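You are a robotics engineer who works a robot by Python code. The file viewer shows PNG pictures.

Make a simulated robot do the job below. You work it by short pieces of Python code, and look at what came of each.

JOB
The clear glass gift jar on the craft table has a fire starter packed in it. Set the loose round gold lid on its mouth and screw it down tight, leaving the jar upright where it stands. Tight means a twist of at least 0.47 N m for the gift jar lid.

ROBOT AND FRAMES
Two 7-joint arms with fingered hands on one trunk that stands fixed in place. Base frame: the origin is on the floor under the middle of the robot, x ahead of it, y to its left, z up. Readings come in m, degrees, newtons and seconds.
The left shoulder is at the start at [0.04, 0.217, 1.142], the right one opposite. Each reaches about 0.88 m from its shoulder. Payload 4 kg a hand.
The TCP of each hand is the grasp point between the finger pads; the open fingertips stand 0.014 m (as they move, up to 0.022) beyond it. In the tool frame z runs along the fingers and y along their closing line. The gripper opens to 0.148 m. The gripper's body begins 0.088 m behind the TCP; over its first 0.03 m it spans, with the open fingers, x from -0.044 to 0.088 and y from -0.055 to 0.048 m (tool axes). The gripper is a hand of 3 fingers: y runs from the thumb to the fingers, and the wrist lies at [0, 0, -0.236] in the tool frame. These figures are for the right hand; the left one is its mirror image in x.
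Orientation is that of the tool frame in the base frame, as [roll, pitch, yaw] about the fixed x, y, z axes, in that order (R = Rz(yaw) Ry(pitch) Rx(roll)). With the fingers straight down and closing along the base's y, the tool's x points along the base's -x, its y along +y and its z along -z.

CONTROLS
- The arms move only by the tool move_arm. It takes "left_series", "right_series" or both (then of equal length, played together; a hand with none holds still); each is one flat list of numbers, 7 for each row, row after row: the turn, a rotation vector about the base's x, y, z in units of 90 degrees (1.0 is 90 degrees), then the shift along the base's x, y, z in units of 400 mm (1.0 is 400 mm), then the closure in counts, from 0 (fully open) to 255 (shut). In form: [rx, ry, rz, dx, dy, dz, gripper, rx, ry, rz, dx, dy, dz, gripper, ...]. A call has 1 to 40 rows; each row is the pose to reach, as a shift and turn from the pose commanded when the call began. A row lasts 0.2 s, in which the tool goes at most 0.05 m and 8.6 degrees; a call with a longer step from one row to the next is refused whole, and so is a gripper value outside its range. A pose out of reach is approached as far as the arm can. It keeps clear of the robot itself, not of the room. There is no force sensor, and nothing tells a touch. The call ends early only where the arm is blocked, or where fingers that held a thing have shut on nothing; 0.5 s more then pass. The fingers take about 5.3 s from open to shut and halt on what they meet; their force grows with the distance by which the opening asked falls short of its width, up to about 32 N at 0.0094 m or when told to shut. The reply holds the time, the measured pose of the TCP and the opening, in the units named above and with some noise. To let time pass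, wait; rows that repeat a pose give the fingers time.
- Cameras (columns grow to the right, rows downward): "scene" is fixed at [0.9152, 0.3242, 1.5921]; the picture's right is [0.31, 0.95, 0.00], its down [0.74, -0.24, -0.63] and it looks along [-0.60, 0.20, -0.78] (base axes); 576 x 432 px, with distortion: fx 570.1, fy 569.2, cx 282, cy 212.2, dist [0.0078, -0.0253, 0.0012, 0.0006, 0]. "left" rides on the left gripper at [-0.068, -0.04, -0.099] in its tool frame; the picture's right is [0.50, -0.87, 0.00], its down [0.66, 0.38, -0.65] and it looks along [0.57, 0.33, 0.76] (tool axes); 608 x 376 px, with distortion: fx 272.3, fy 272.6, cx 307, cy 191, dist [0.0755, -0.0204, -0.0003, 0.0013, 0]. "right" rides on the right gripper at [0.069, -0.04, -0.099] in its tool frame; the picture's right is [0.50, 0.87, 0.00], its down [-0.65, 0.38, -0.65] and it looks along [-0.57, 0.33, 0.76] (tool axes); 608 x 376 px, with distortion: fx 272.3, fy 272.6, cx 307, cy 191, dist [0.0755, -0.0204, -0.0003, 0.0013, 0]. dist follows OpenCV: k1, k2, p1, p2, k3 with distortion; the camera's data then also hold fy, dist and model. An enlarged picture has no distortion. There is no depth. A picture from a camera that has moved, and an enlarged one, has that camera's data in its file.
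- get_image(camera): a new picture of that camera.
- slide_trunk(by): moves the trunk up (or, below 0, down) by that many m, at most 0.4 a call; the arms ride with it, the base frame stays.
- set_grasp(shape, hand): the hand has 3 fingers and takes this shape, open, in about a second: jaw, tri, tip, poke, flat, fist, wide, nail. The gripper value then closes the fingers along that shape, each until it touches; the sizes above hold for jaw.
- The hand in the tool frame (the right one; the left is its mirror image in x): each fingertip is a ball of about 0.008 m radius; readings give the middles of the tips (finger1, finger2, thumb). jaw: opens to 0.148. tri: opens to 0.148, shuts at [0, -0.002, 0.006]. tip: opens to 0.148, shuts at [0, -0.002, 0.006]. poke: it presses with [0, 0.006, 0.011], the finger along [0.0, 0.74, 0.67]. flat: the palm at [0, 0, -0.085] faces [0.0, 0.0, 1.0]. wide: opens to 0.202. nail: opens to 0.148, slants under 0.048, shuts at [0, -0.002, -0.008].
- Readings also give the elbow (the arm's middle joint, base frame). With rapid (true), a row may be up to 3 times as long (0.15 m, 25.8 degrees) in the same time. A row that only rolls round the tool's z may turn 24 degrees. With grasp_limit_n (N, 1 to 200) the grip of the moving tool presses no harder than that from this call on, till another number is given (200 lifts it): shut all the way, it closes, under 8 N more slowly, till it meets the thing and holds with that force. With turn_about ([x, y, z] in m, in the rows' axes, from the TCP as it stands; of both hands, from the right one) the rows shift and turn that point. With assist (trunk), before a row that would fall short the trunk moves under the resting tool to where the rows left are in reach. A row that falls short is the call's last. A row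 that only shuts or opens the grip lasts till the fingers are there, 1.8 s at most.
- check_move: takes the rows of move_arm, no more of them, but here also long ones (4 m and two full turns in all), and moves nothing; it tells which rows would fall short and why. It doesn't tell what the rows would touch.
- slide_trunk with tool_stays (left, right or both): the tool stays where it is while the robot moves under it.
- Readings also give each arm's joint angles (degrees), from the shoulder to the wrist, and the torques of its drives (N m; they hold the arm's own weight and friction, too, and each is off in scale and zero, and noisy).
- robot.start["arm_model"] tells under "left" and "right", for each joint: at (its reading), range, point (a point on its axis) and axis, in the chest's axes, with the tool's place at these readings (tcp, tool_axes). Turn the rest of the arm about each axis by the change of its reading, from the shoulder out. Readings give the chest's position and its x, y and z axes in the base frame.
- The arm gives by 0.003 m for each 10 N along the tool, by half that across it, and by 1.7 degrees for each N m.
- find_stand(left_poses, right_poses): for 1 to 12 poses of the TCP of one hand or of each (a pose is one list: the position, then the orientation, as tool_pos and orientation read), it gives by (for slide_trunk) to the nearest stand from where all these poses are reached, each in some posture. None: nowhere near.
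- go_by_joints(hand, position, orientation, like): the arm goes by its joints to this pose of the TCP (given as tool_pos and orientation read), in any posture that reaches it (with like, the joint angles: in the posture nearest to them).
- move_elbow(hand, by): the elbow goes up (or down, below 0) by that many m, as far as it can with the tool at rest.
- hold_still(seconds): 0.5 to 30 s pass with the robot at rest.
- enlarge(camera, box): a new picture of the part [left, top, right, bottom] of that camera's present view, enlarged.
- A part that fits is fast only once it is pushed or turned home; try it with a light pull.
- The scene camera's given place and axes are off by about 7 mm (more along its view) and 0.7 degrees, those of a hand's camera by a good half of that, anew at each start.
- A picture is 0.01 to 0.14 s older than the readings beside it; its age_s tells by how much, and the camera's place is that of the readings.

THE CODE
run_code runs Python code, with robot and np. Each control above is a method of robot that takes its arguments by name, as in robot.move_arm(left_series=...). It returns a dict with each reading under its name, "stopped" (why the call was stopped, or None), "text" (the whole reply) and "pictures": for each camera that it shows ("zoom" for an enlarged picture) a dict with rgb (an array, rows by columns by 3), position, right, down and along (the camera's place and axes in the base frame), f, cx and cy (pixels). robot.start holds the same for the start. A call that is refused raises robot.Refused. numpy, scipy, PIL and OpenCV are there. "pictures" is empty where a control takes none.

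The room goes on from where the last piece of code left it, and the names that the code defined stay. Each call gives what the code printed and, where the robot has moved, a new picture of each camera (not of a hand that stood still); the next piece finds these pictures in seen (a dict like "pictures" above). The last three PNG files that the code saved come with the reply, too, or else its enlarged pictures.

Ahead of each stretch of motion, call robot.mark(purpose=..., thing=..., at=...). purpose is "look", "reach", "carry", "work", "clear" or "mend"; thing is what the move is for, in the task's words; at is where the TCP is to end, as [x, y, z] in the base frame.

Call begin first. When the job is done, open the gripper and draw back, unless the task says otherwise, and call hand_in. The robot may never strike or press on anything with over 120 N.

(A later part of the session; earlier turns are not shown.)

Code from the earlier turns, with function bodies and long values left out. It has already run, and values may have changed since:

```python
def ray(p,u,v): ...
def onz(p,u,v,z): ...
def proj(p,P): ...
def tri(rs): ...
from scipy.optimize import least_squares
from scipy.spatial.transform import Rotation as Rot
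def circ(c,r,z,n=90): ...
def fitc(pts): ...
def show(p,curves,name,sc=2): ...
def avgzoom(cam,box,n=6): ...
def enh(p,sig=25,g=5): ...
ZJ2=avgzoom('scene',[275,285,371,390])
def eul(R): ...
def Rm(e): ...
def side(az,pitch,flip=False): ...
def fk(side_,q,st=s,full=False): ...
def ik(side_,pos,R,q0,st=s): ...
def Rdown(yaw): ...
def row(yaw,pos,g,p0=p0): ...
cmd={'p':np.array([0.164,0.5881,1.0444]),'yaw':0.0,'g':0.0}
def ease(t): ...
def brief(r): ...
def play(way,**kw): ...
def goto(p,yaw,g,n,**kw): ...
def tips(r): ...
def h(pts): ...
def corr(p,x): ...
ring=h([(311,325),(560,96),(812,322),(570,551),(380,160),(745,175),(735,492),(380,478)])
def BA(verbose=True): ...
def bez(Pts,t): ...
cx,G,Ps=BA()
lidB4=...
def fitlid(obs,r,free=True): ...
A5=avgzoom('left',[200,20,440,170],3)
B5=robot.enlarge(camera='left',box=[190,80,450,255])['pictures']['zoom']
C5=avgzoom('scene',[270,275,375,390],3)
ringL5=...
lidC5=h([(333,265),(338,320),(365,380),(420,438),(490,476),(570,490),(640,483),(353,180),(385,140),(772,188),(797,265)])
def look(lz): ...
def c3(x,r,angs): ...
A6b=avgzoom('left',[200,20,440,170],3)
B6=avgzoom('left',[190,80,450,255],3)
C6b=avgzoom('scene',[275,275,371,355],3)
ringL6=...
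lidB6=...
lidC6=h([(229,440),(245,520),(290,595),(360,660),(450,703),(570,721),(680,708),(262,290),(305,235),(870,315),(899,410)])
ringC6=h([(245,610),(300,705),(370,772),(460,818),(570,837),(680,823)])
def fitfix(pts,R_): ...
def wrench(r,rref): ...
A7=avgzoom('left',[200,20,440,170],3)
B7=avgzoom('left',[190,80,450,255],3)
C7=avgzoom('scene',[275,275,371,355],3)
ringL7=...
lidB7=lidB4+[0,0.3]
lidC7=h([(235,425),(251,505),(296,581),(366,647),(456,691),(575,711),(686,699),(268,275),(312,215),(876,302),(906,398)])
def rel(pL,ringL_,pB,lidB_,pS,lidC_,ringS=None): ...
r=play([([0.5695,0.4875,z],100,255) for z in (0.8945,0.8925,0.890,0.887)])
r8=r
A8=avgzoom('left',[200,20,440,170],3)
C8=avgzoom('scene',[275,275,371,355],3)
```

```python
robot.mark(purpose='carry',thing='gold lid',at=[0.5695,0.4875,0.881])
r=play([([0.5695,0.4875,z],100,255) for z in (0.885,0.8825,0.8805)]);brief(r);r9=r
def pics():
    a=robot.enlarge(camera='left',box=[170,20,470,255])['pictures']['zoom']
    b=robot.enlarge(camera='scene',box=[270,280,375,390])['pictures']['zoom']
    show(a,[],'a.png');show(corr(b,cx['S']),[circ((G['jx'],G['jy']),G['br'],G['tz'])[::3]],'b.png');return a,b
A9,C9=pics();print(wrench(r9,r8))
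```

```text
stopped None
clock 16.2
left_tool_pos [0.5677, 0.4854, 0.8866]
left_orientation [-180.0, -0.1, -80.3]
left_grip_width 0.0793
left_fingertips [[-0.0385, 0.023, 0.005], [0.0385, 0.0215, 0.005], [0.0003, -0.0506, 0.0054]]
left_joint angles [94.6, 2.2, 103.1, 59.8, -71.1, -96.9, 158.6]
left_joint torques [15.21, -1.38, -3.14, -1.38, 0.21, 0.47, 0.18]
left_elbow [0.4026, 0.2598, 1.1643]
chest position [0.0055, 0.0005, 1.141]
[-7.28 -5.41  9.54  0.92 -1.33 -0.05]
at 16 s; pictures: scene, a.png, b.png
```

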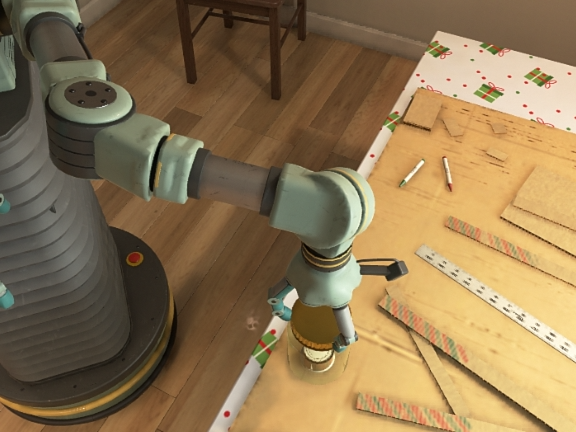

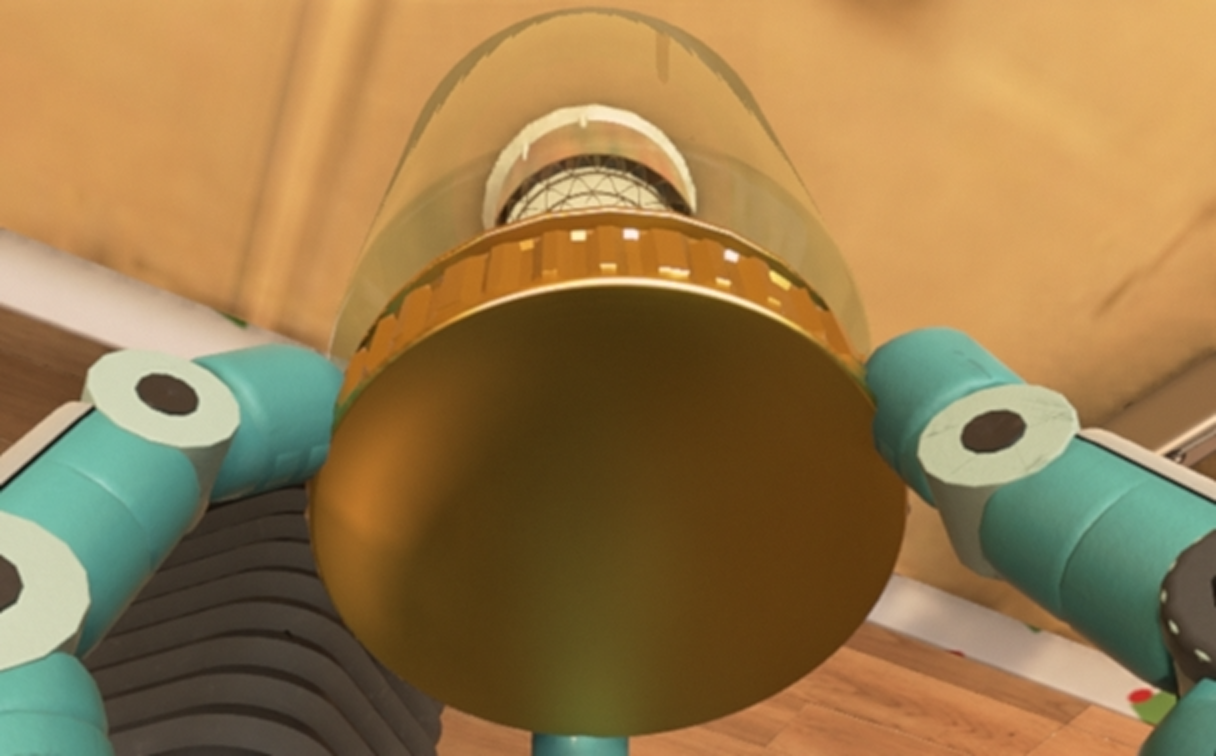

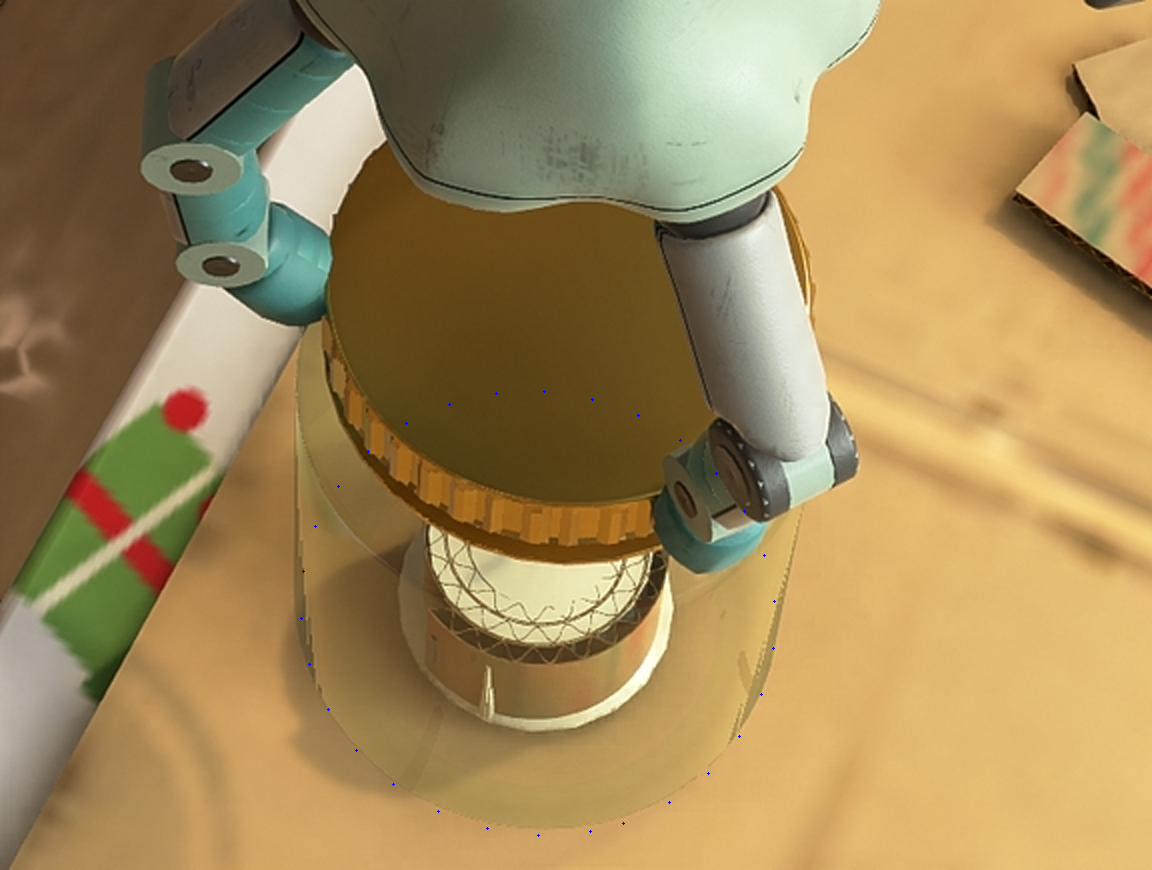

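```python
off100=np.array([0.0042,0.0011,0]);axis=cmd['p']+off100
def tcp_at(yaw,z):
    p=axis-Rot.from_euler('z',yaw-100,degrees=True).apply(off100);p[2]=z;return p
def screw(dy,z,step=8.0,g=255):
    n=int(np.ceil(abs(dy)/step));y0=cmd['yaw'];z0=cmd['p'][2]
    robot.mark(purpose='work',thing='gold lid',at=list(map(float,tcp_at(y0+dy,z))))
    r=play([(tcp_at(y0+dy*i/n,z0+(z-z0)*i/n),y0+dy*i/n,g) for i in range(1,n+1)]);brief(r)
    print('cmd',cmd,'yaw lag',(r['left_orientation'][2]-cmd['yaw'])%360-180);return r
r10=screw(-96,0.878);A10,C10=pics()
```

```text
stopped None
clock 19.2
left_tool_pos [0.5721, 0.4921, 0.8858]
left_orientation [179.9, 0.2, -175.8]
left_grip_width 0.0793
left_fingertips [[-0.0389, 0.0218, 0.0043], [0.0385, 0.0215, 0.005], [0.0003, -0.0506, 0.0054]]
left_joint angles [91.3, 3.1, 96.6, 57.3, -62.6, -102.2, 65.8]
left_joint torques [13.34, -1.6, -2.07, -0.55, 0.21, -0.02, 0.02]
left_elbow [0.4013, 0.2663, 1.1437]
chest position [0.0039, 0.0006, 1.1413]
cmd {'p': array([0.57304505, 0.49289197, 0.878     ]), 'yaw': 4.0, 'g': 255} yaw lag 0.19999999999998863
at 19 s; pictures: scene, left, a.png, b.png
```

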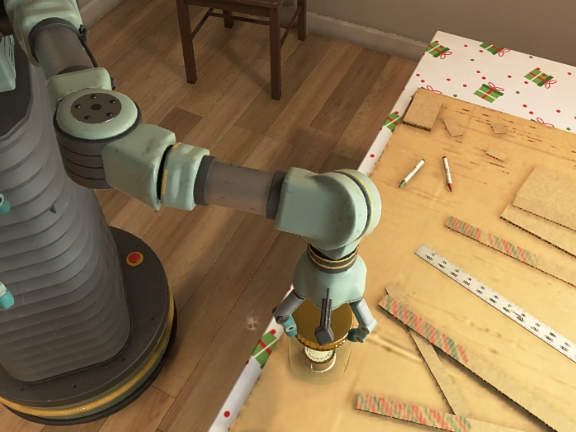

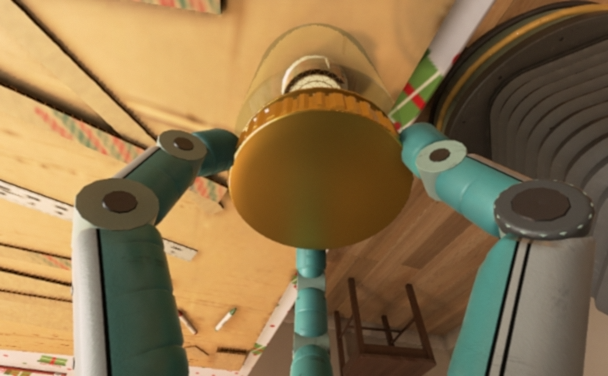

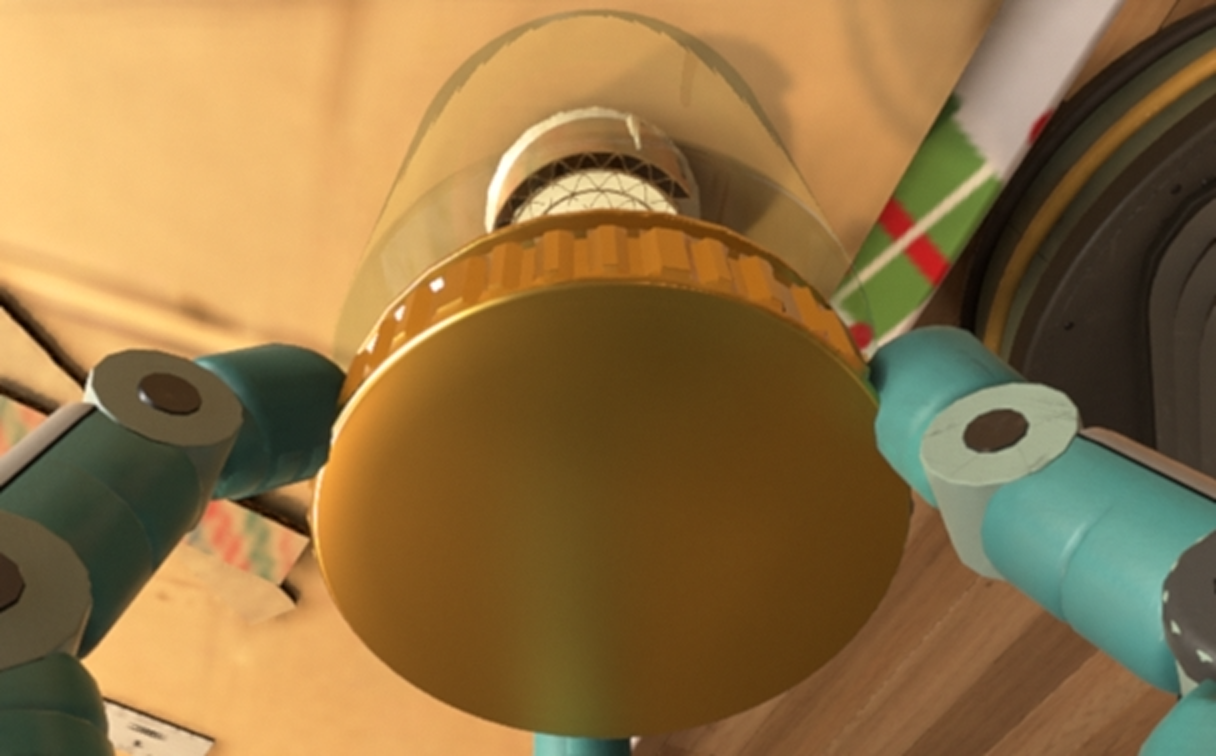

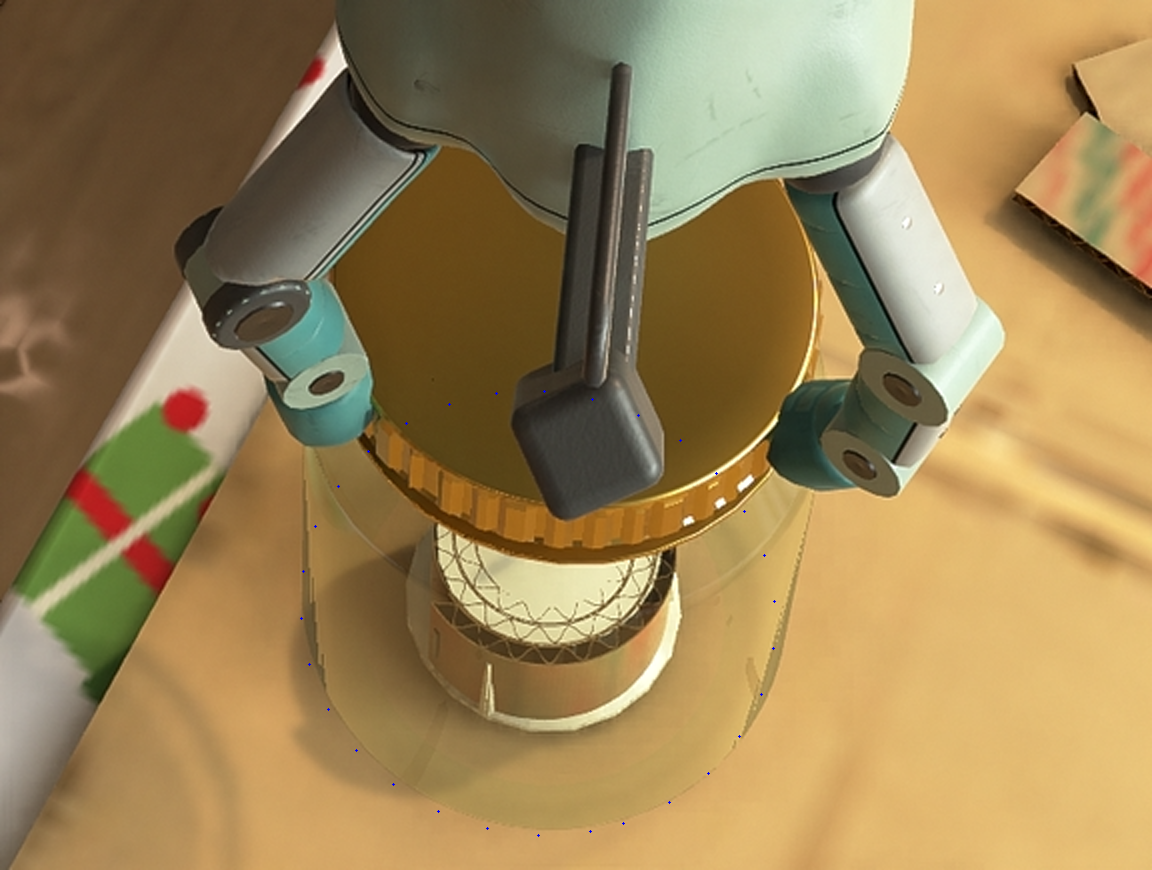

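```python
r11=screw(-128,0.873);A11,C11=pics()
```

```text
stopped None
clock 23.0
left_tool_pos [0.5771, 0.4861, 0.8841]
left_orientation [-179.9, -0.3, 56.4]
left_grip_width 0.0791
left_fingertips [[-0.0376, 0.0233, 0.0051], [0.0385, 0.0215, 0.005], [0.0003, -0.0506, 0.0054]]
left_joint angles [84.6, 2.7, 83.3, 56.2, -44.5, -112.9, -55.1]
left_joint torques [10.16, -1.75, -0.58, -0.84, 0.57, 0.24, 0.04]
left_elbow [0.4021, 0.2641, 1.1149]
chest position [0.0036, 0.0005, 1.1434]
cmd {'p': array([0.57748535, 0.48647371, 0.873     ]), 'yaw': -124.0, 'g': 255} yaw lag 0.4000000000000057
at 23 s; pictures: scene, left, a.png, b.png
```

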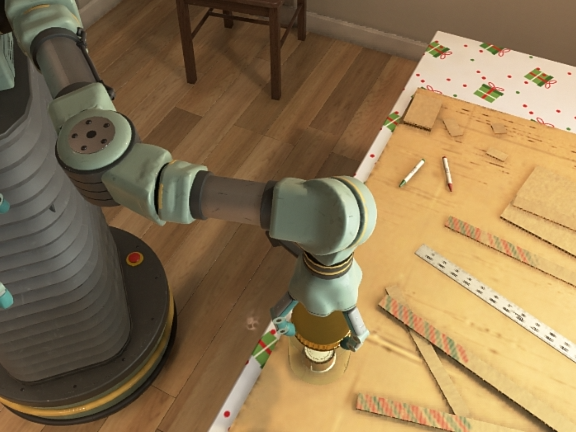

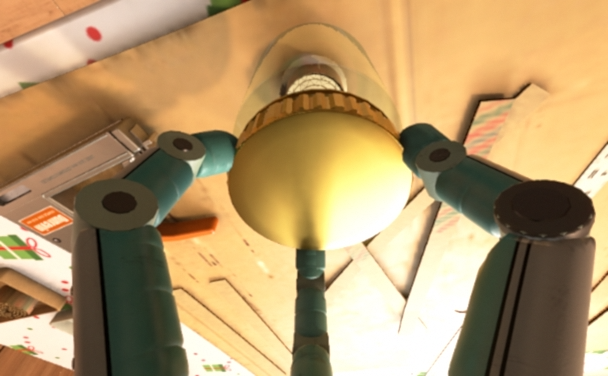

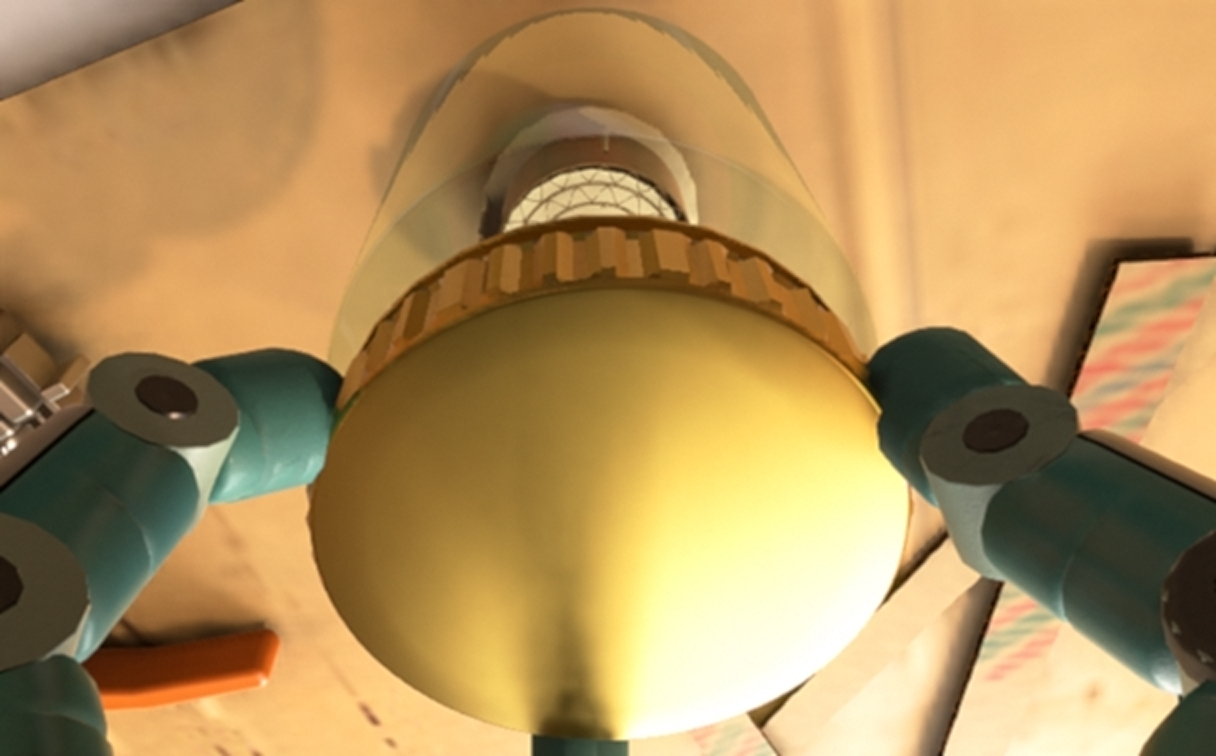

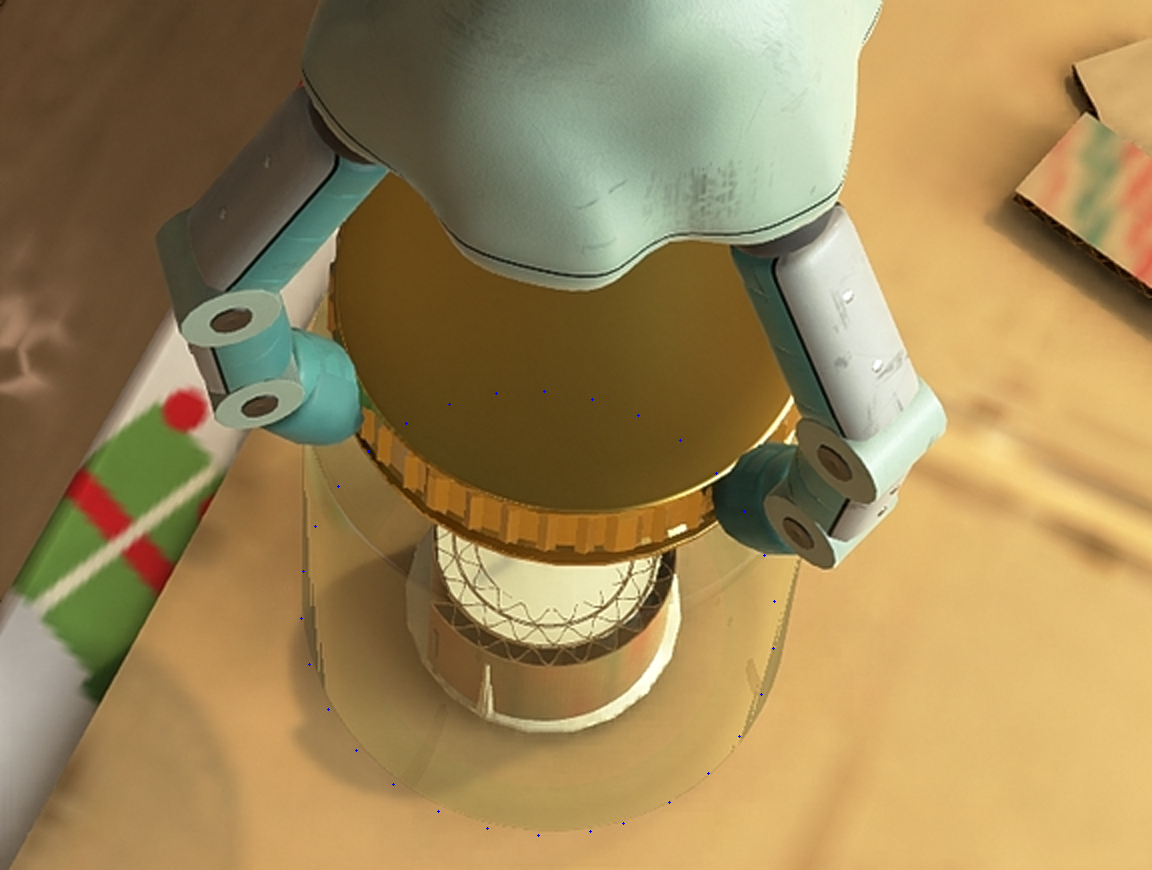

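```python
r12=screw(-56,0.869);A12,C12=pics()
```

```text
stopped None
clock 25.0
left_tool_pos [0.5728, 0.4832, 0.8829]
left_orientation [-179.5, -0.3, 0.9]
left_grip_width 0.0789
left_fingertips [[-0.0355, 0.0237, 0.0039], [0.0415, 0.0212, 0.0054], [0.0003, -0.0506, 0.0054]]
left_joint angles [81.7, 2.3, 77.2, 58.2, -35.9, -118.2, -107.9]
left_joint torques [7.08, -1.47, 0.43, -1.02, 0.19, -0.4, -0.26]
left_elbow [0.4008, 0.2628, 1.0966]
chest position [0.0023, -0.0012, 1.1408]
cmd {'p': array([0.57405397, 0.48427279, 0.869     ]), 'yaw': -180.0, 'g': 255} yaw lag 0.9000000000000057
at 25 s; pictures: scene, left, a.png, b.png
```

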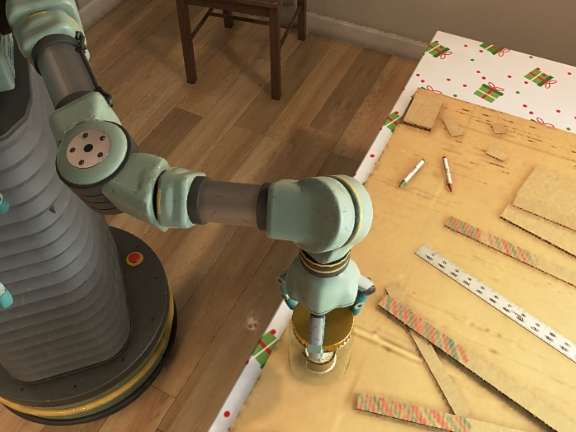

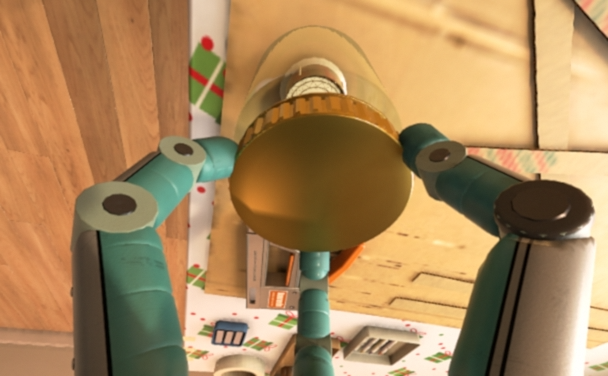

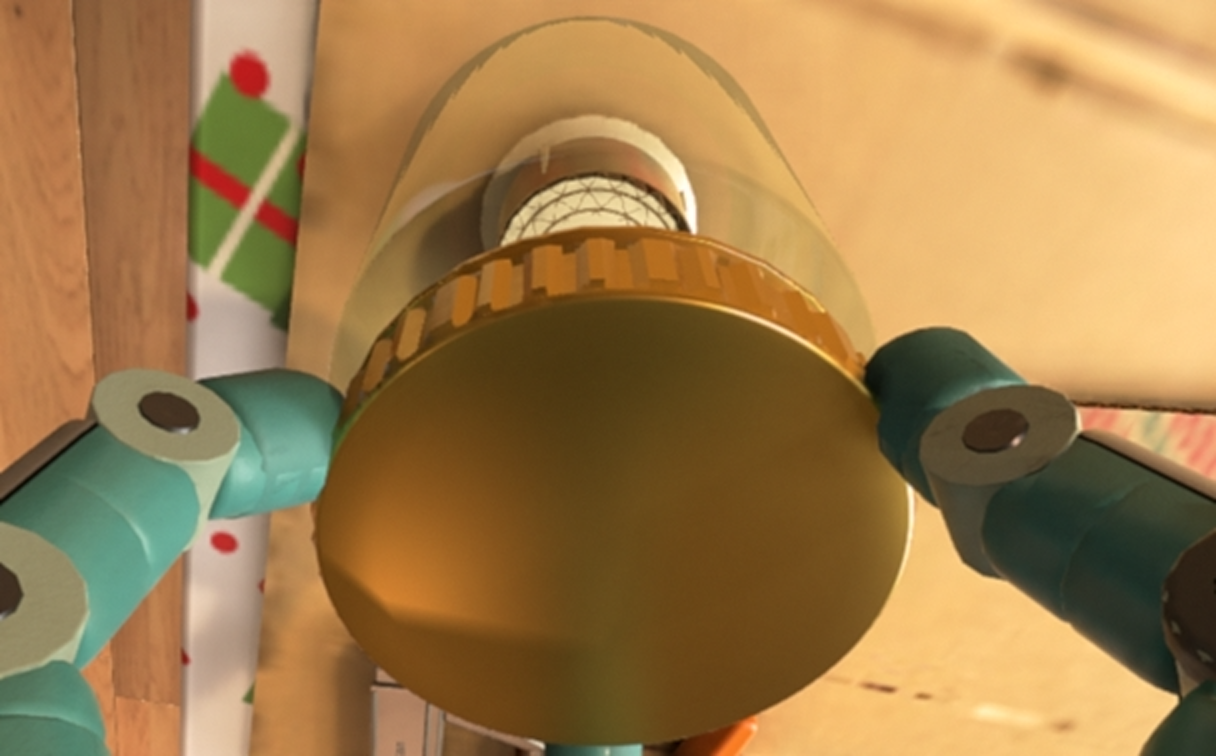

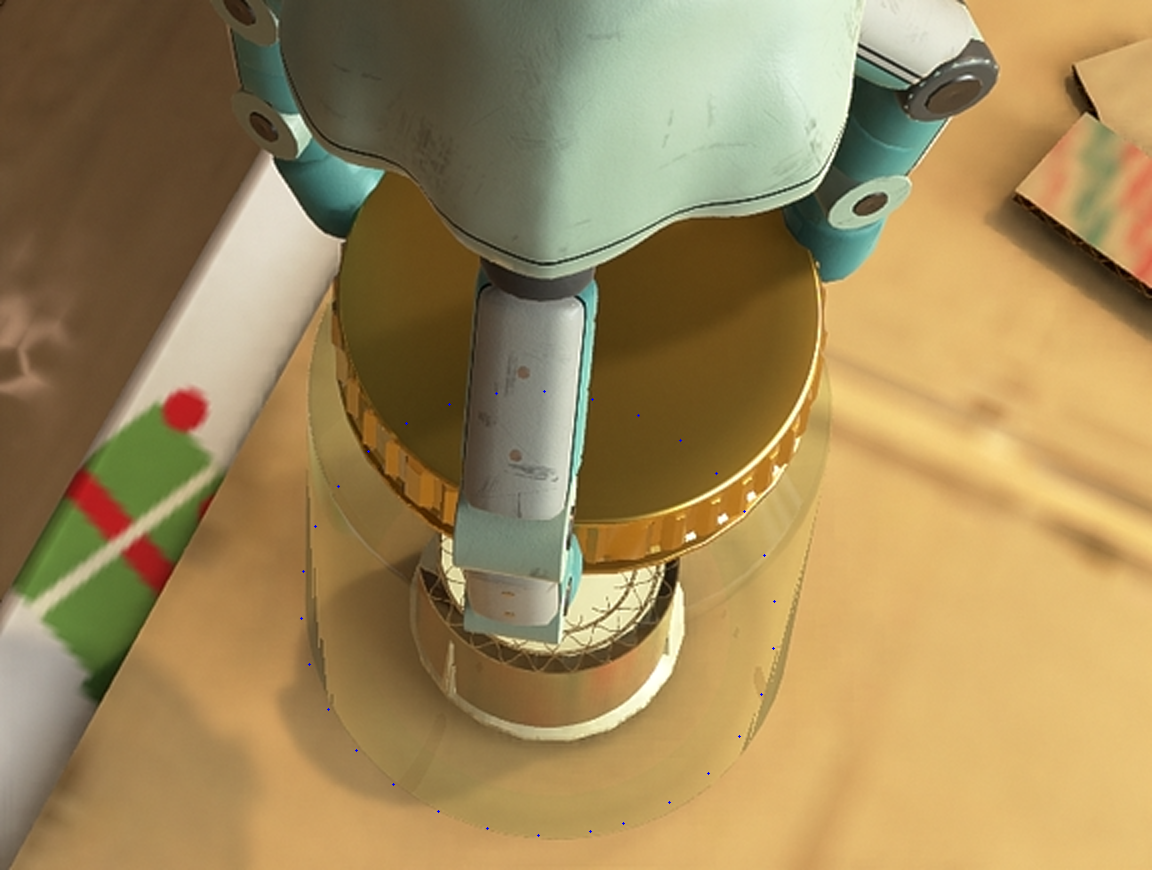

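```python
robot.mark(purpose='work',thing='gold lid',at=list(map(float,tcp_at(-186,0.882))))
r=play([(tcp_at(y,z),y,255) for y,z in((-180,0.866),(-180,0.863),(-181,0.861),(-183.5,0.861),(-186,0.861))]);brief(r);r13=r
print('yaw lag',(r['left_orientation'][2]-cmd['yaw'])%360-180)
A13,C13=pics()
```

```text
stopped None
clock 26.4
left_tool_pos [0.572, 0.4835, 0.8815]
left_orientation [-179.3, -0.9, -4.8]
left_grip_width 0.0789
left_fingertips [[-0.0341, 0.0252, 0.003], [0.0432, 0.0189, 0.0042], [0.0003, -0.0506, 0.0054]]
left_joint angles [80.8, 2.2, 76.1, 59.0, -34.1, -118.5, -113.8]
left_joint torques [0.91, -3.74, 3.41, -2.13, 0.41, -0.25, -0.4]
left_elbow [0.3984, 0.2579, 1.0886]
chest position [0.0005, -0.0019, 1.1407]
yaw lag 1.1999999999999886
at 26 s; pictures: scene, left, a.png, b.png
```

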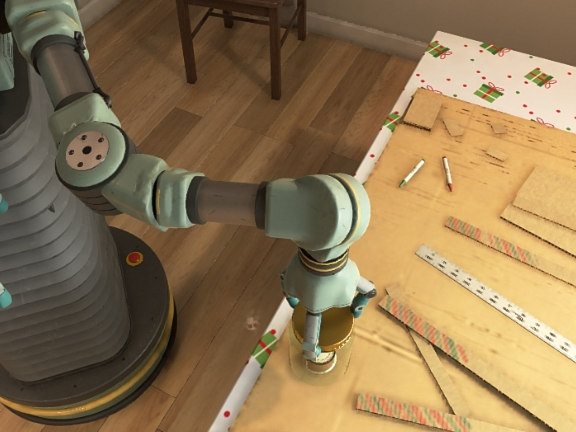

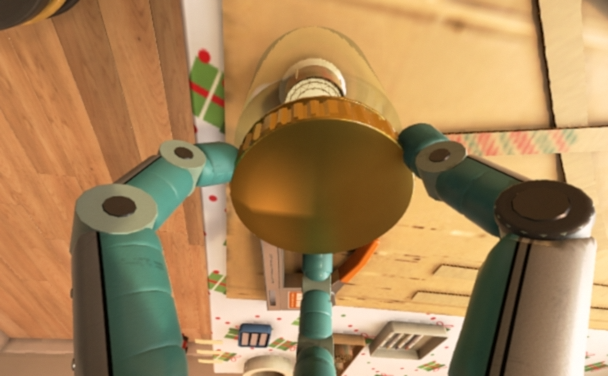

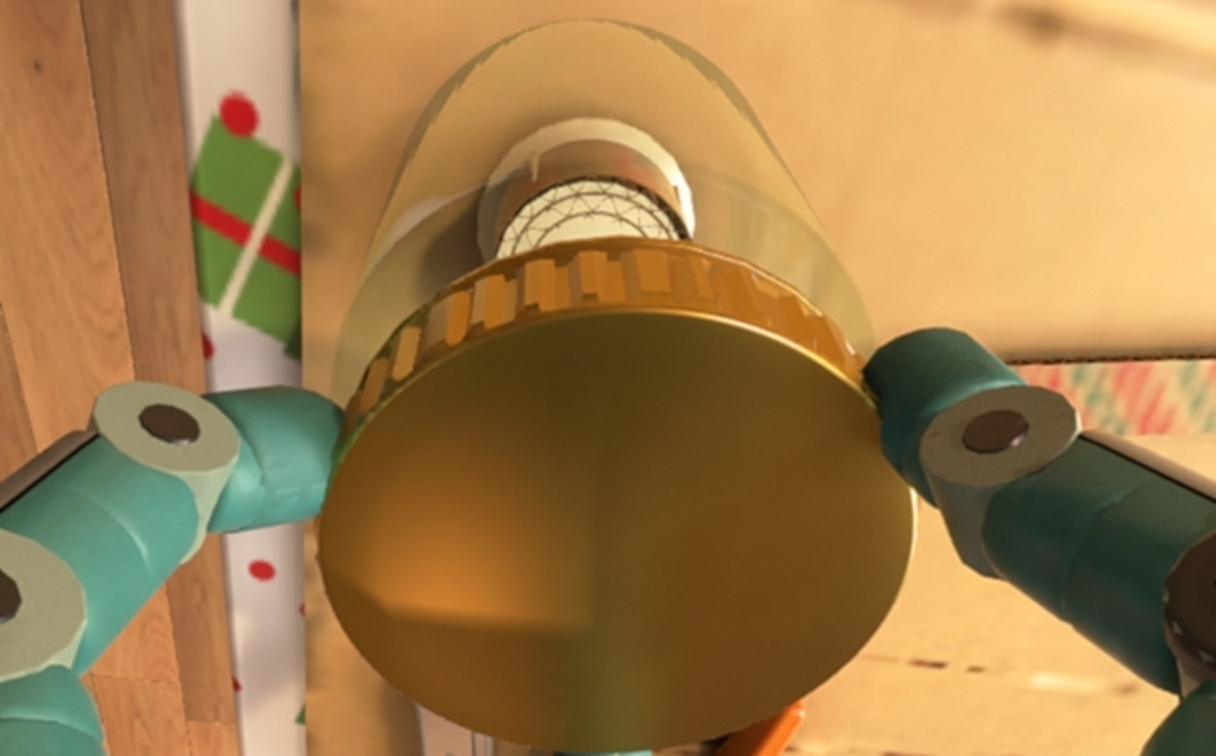

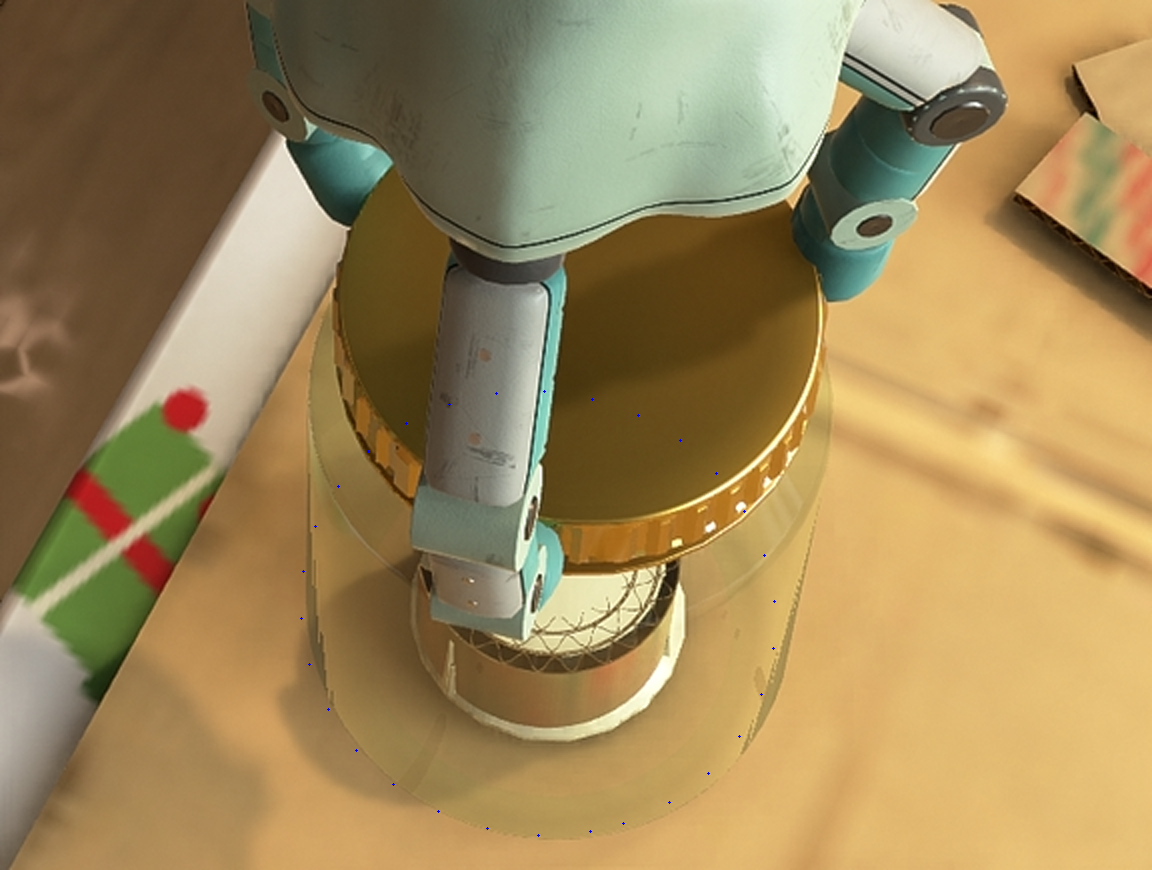

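```python
robot.mark(purpose='work',thing='gold lid',at=list(map(float,tcp_at(-193,0.881))))
r=play([(tcp_at(y,z),y,255) for y,z in((-186,0.858),(-187,0.8555),(-189,0.8555),(-191,0.8555),(-193,0.8555))]);brief(r);r14=r
print('yaw lag',(r['left_orientation'][2]-cmd['yaw'])%360-180)
A14,C14=pics()
```

```text
stopped None
clock 28.0
left_tool_pos [0.5722, 0.4836, 0.8794]
left_orientation [-178.9, -0.8, -11.7]
left_grip_width 0.0788
left_fingertips [[-0.0322, 0.0272, 0.0031], [0.0427, 0.0174, 0.0036], [0.0003, -0.0506, 0.0054]]
left_joint angles [80.0, 2.4, 74.9, 58.9, -32.4, -119.1, -120.0]
left_joint torques [-0.18, -4.0, 4.28, -3.41, 0.46, -0.35, -0.44]
left_elbow [0.3989, 0.2606, 1.0819]
chest position [0.0, -0.002, 1.1407]
yaw lag 1.3000000000000114
at 28 s; pictures: scene, left, a.png, b.png
```

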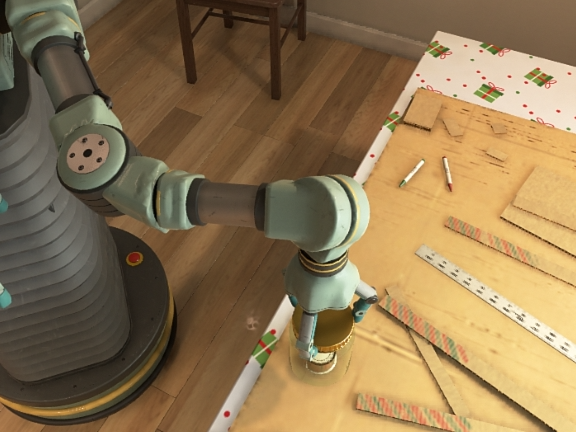

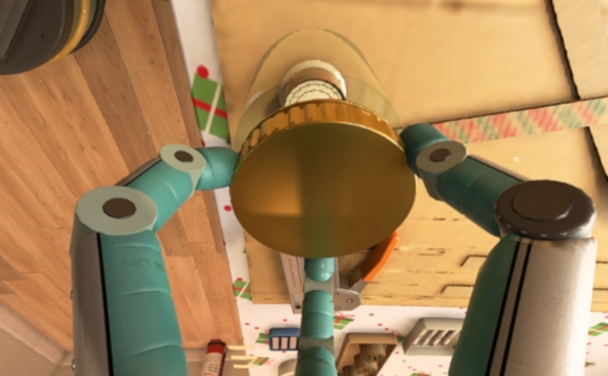

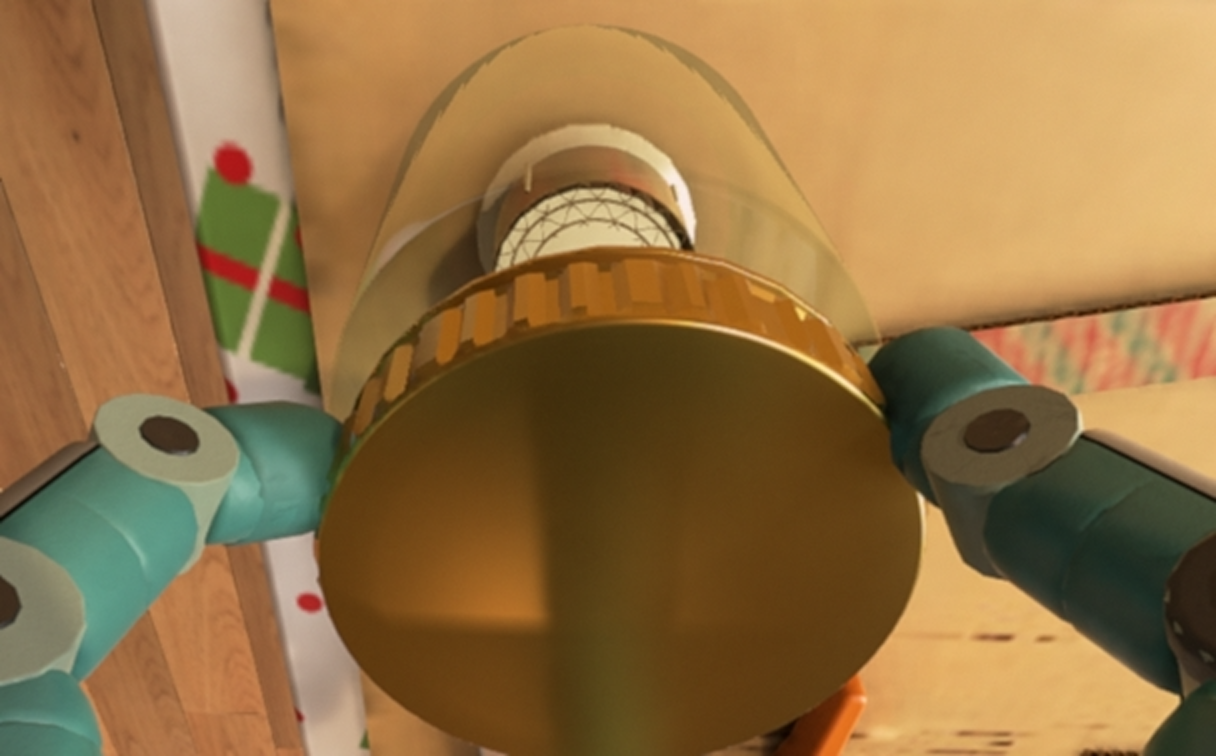

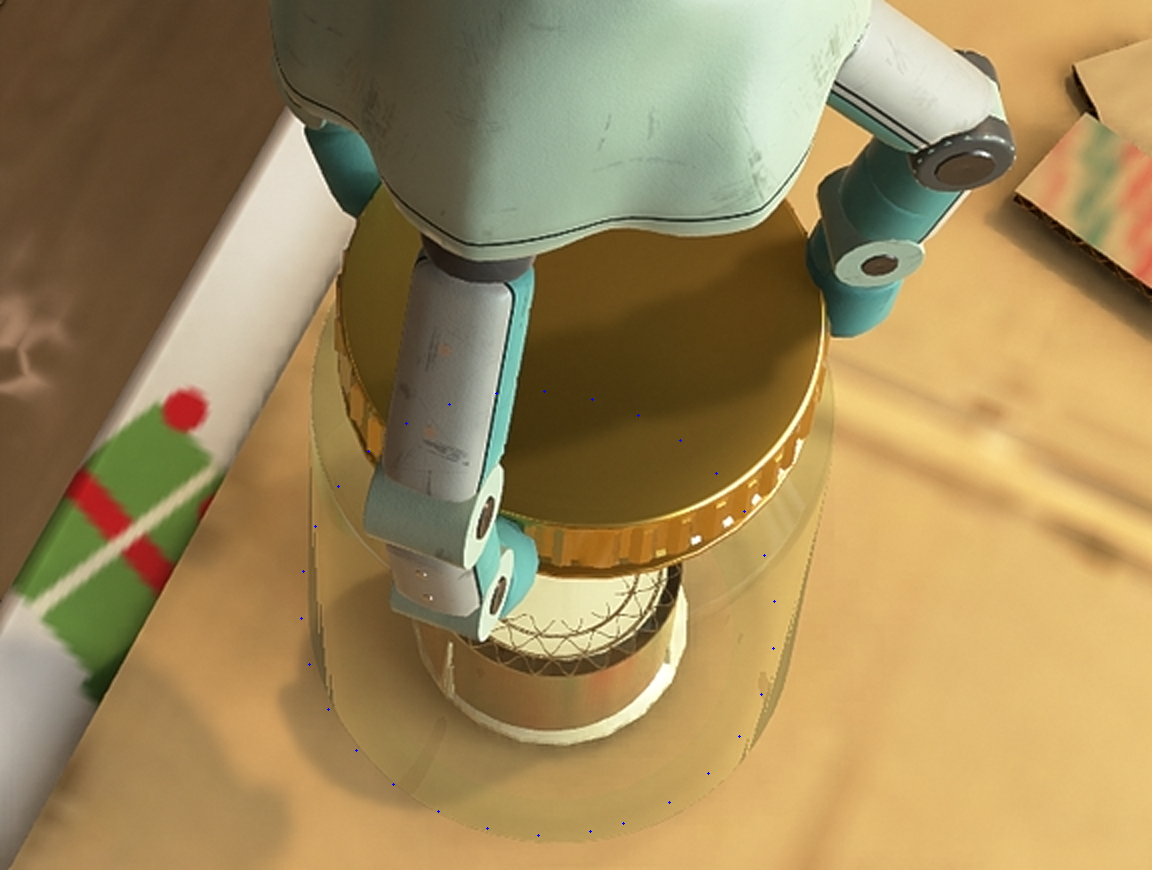

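```python
axis=axis+[-0.0006,0.0007,0]
robot.mark(purpose='work',thing='gold lid',at=list(map(float,tcp_at(-200,0.878))))
r=play([(tcp_at(y,z),y,255) for y,z in((-193,0.852),(-194,0.8485),(-196,0.848),(-198,0.8475),(-200,0.847))]);brief(r);r15=r
print('yaw lag',(r['left_orientation'][2]-cmd['yaw'])%360-180)
A15,C15=pics()
```

```text
stopped None
clock 29.3
left_tool_pos [0.5731, 0.4839, 0.8688]
left_orientation [-179.7, -0.9, -18.8]
left_grip_width 0.0773
left_fingertips [[-0.0303, 0.0264, 0.0033], [0.0405, 0.0191, 0.004], [0.0002, -0.0498, 0.0051]]
left_joint angles [78.8, 3.0, 74.5, 58.1, -30.2, -119.7, -126.2]
left_joint torques [-0.27, -2.25, 3.0, -1.81, -0.7, -0.87, -0.43]
left_elbow [0.3979, 0.2665, 1.0809]
chest position [0.0029, -0.0022, 1.14]
yaw lag 1.1999999999999886
at 29 s; pictures: scene, left, a.png, b.png
```

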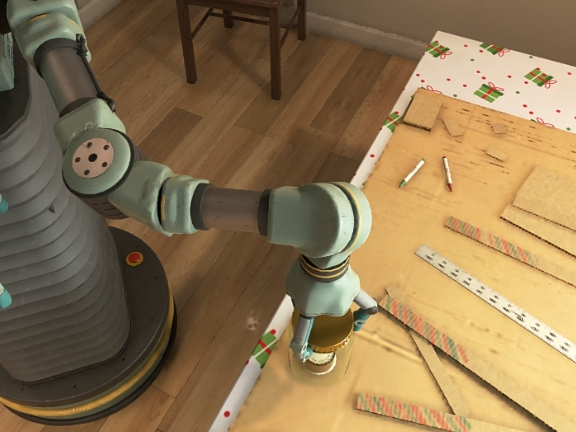

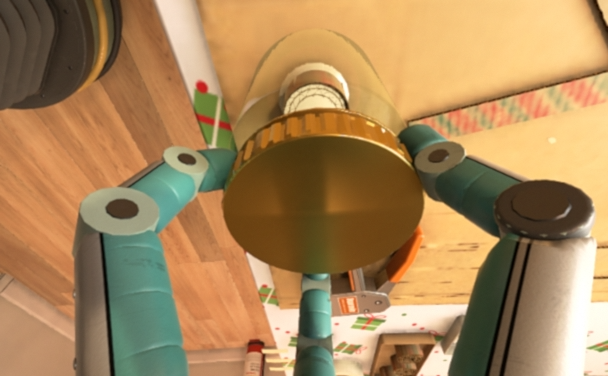

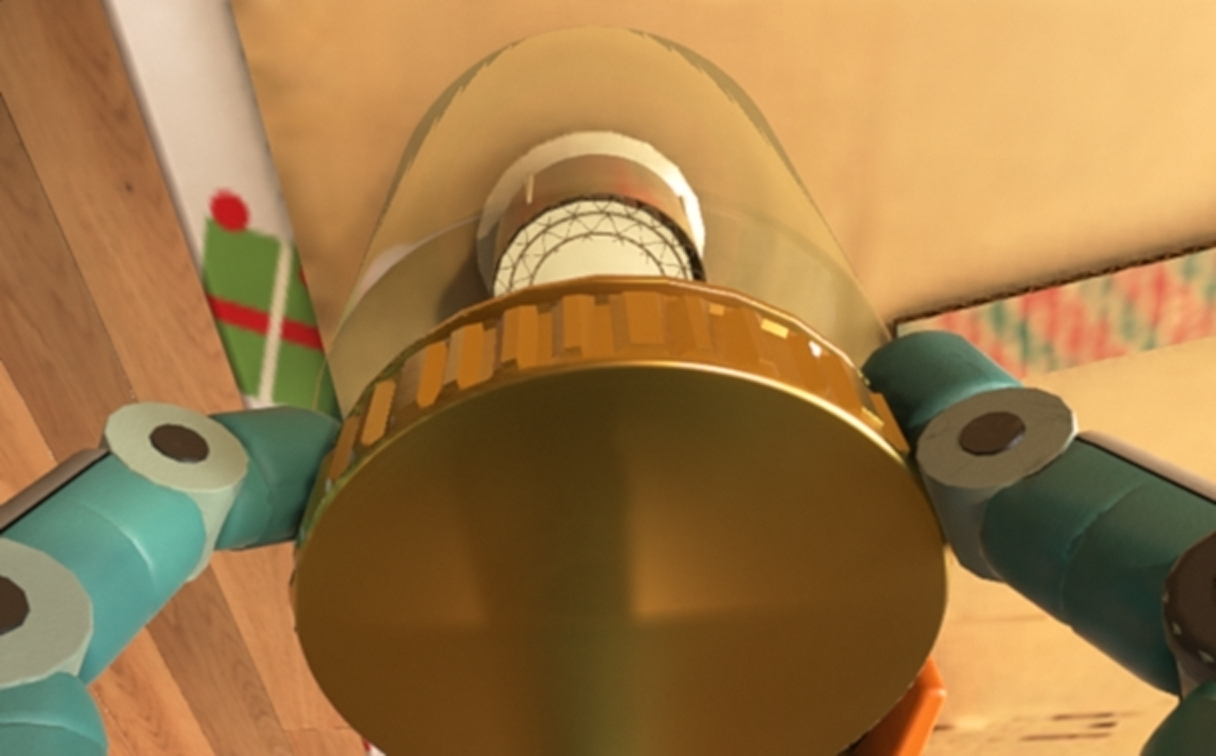

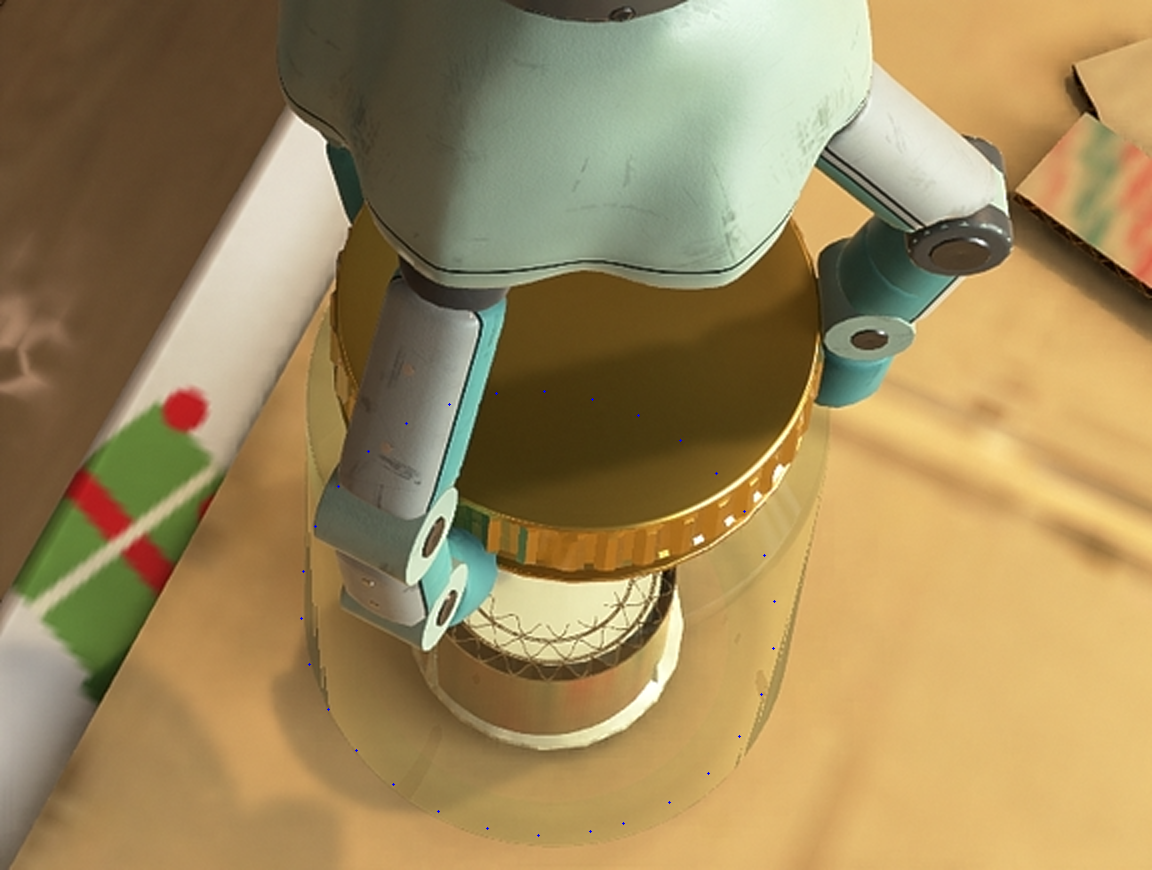

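```python
robot.mark(purpose='mend',thing='gift jar',at=list(map(float,tcp_at(-155,0.869))))
r=play([(tcp_at(y,z),y,255) for y,z in((-198,0.853),(-196,0.861),(-195,0.866),(-191,0.867),(-184,0.867),(-176,0.867),(-168,0.867),(-160,0.867),(-155,0.867))]);brief(r);r16=r
print('yaw lag',(r['left_orientation'][2]-cmd['yaw'])%360-180)
A16,C16=pics()
```

```text
stopped None
clock 31.7
left_tool_pos [0.5747, 0.484, 0.8699]
left_orientation [179.7, -0.3, 24.7]
left_grip_width 0.0773
left_fingertips [[-0.0336, 0.0259, 0.0045], [0.0371, 0.0212, 0.0034], [0.0002, -0.0498, 0.0051]]
left_joint angles [81.9, 2.2, 80.2, 58.2, -38.9, -115.3, -86.2]
left_joint torques [17.66, 0.54, -3.72, 1.12, -0.51, -0.09, 0.33]
left_elbow [0.4003, 0.259, 1.0964]
chest position [0.0055, 0.0011, 1.1404]
yaw lag -0.30000000000001137
at 32 s; pictures: scene, left, a.png, b.png
```

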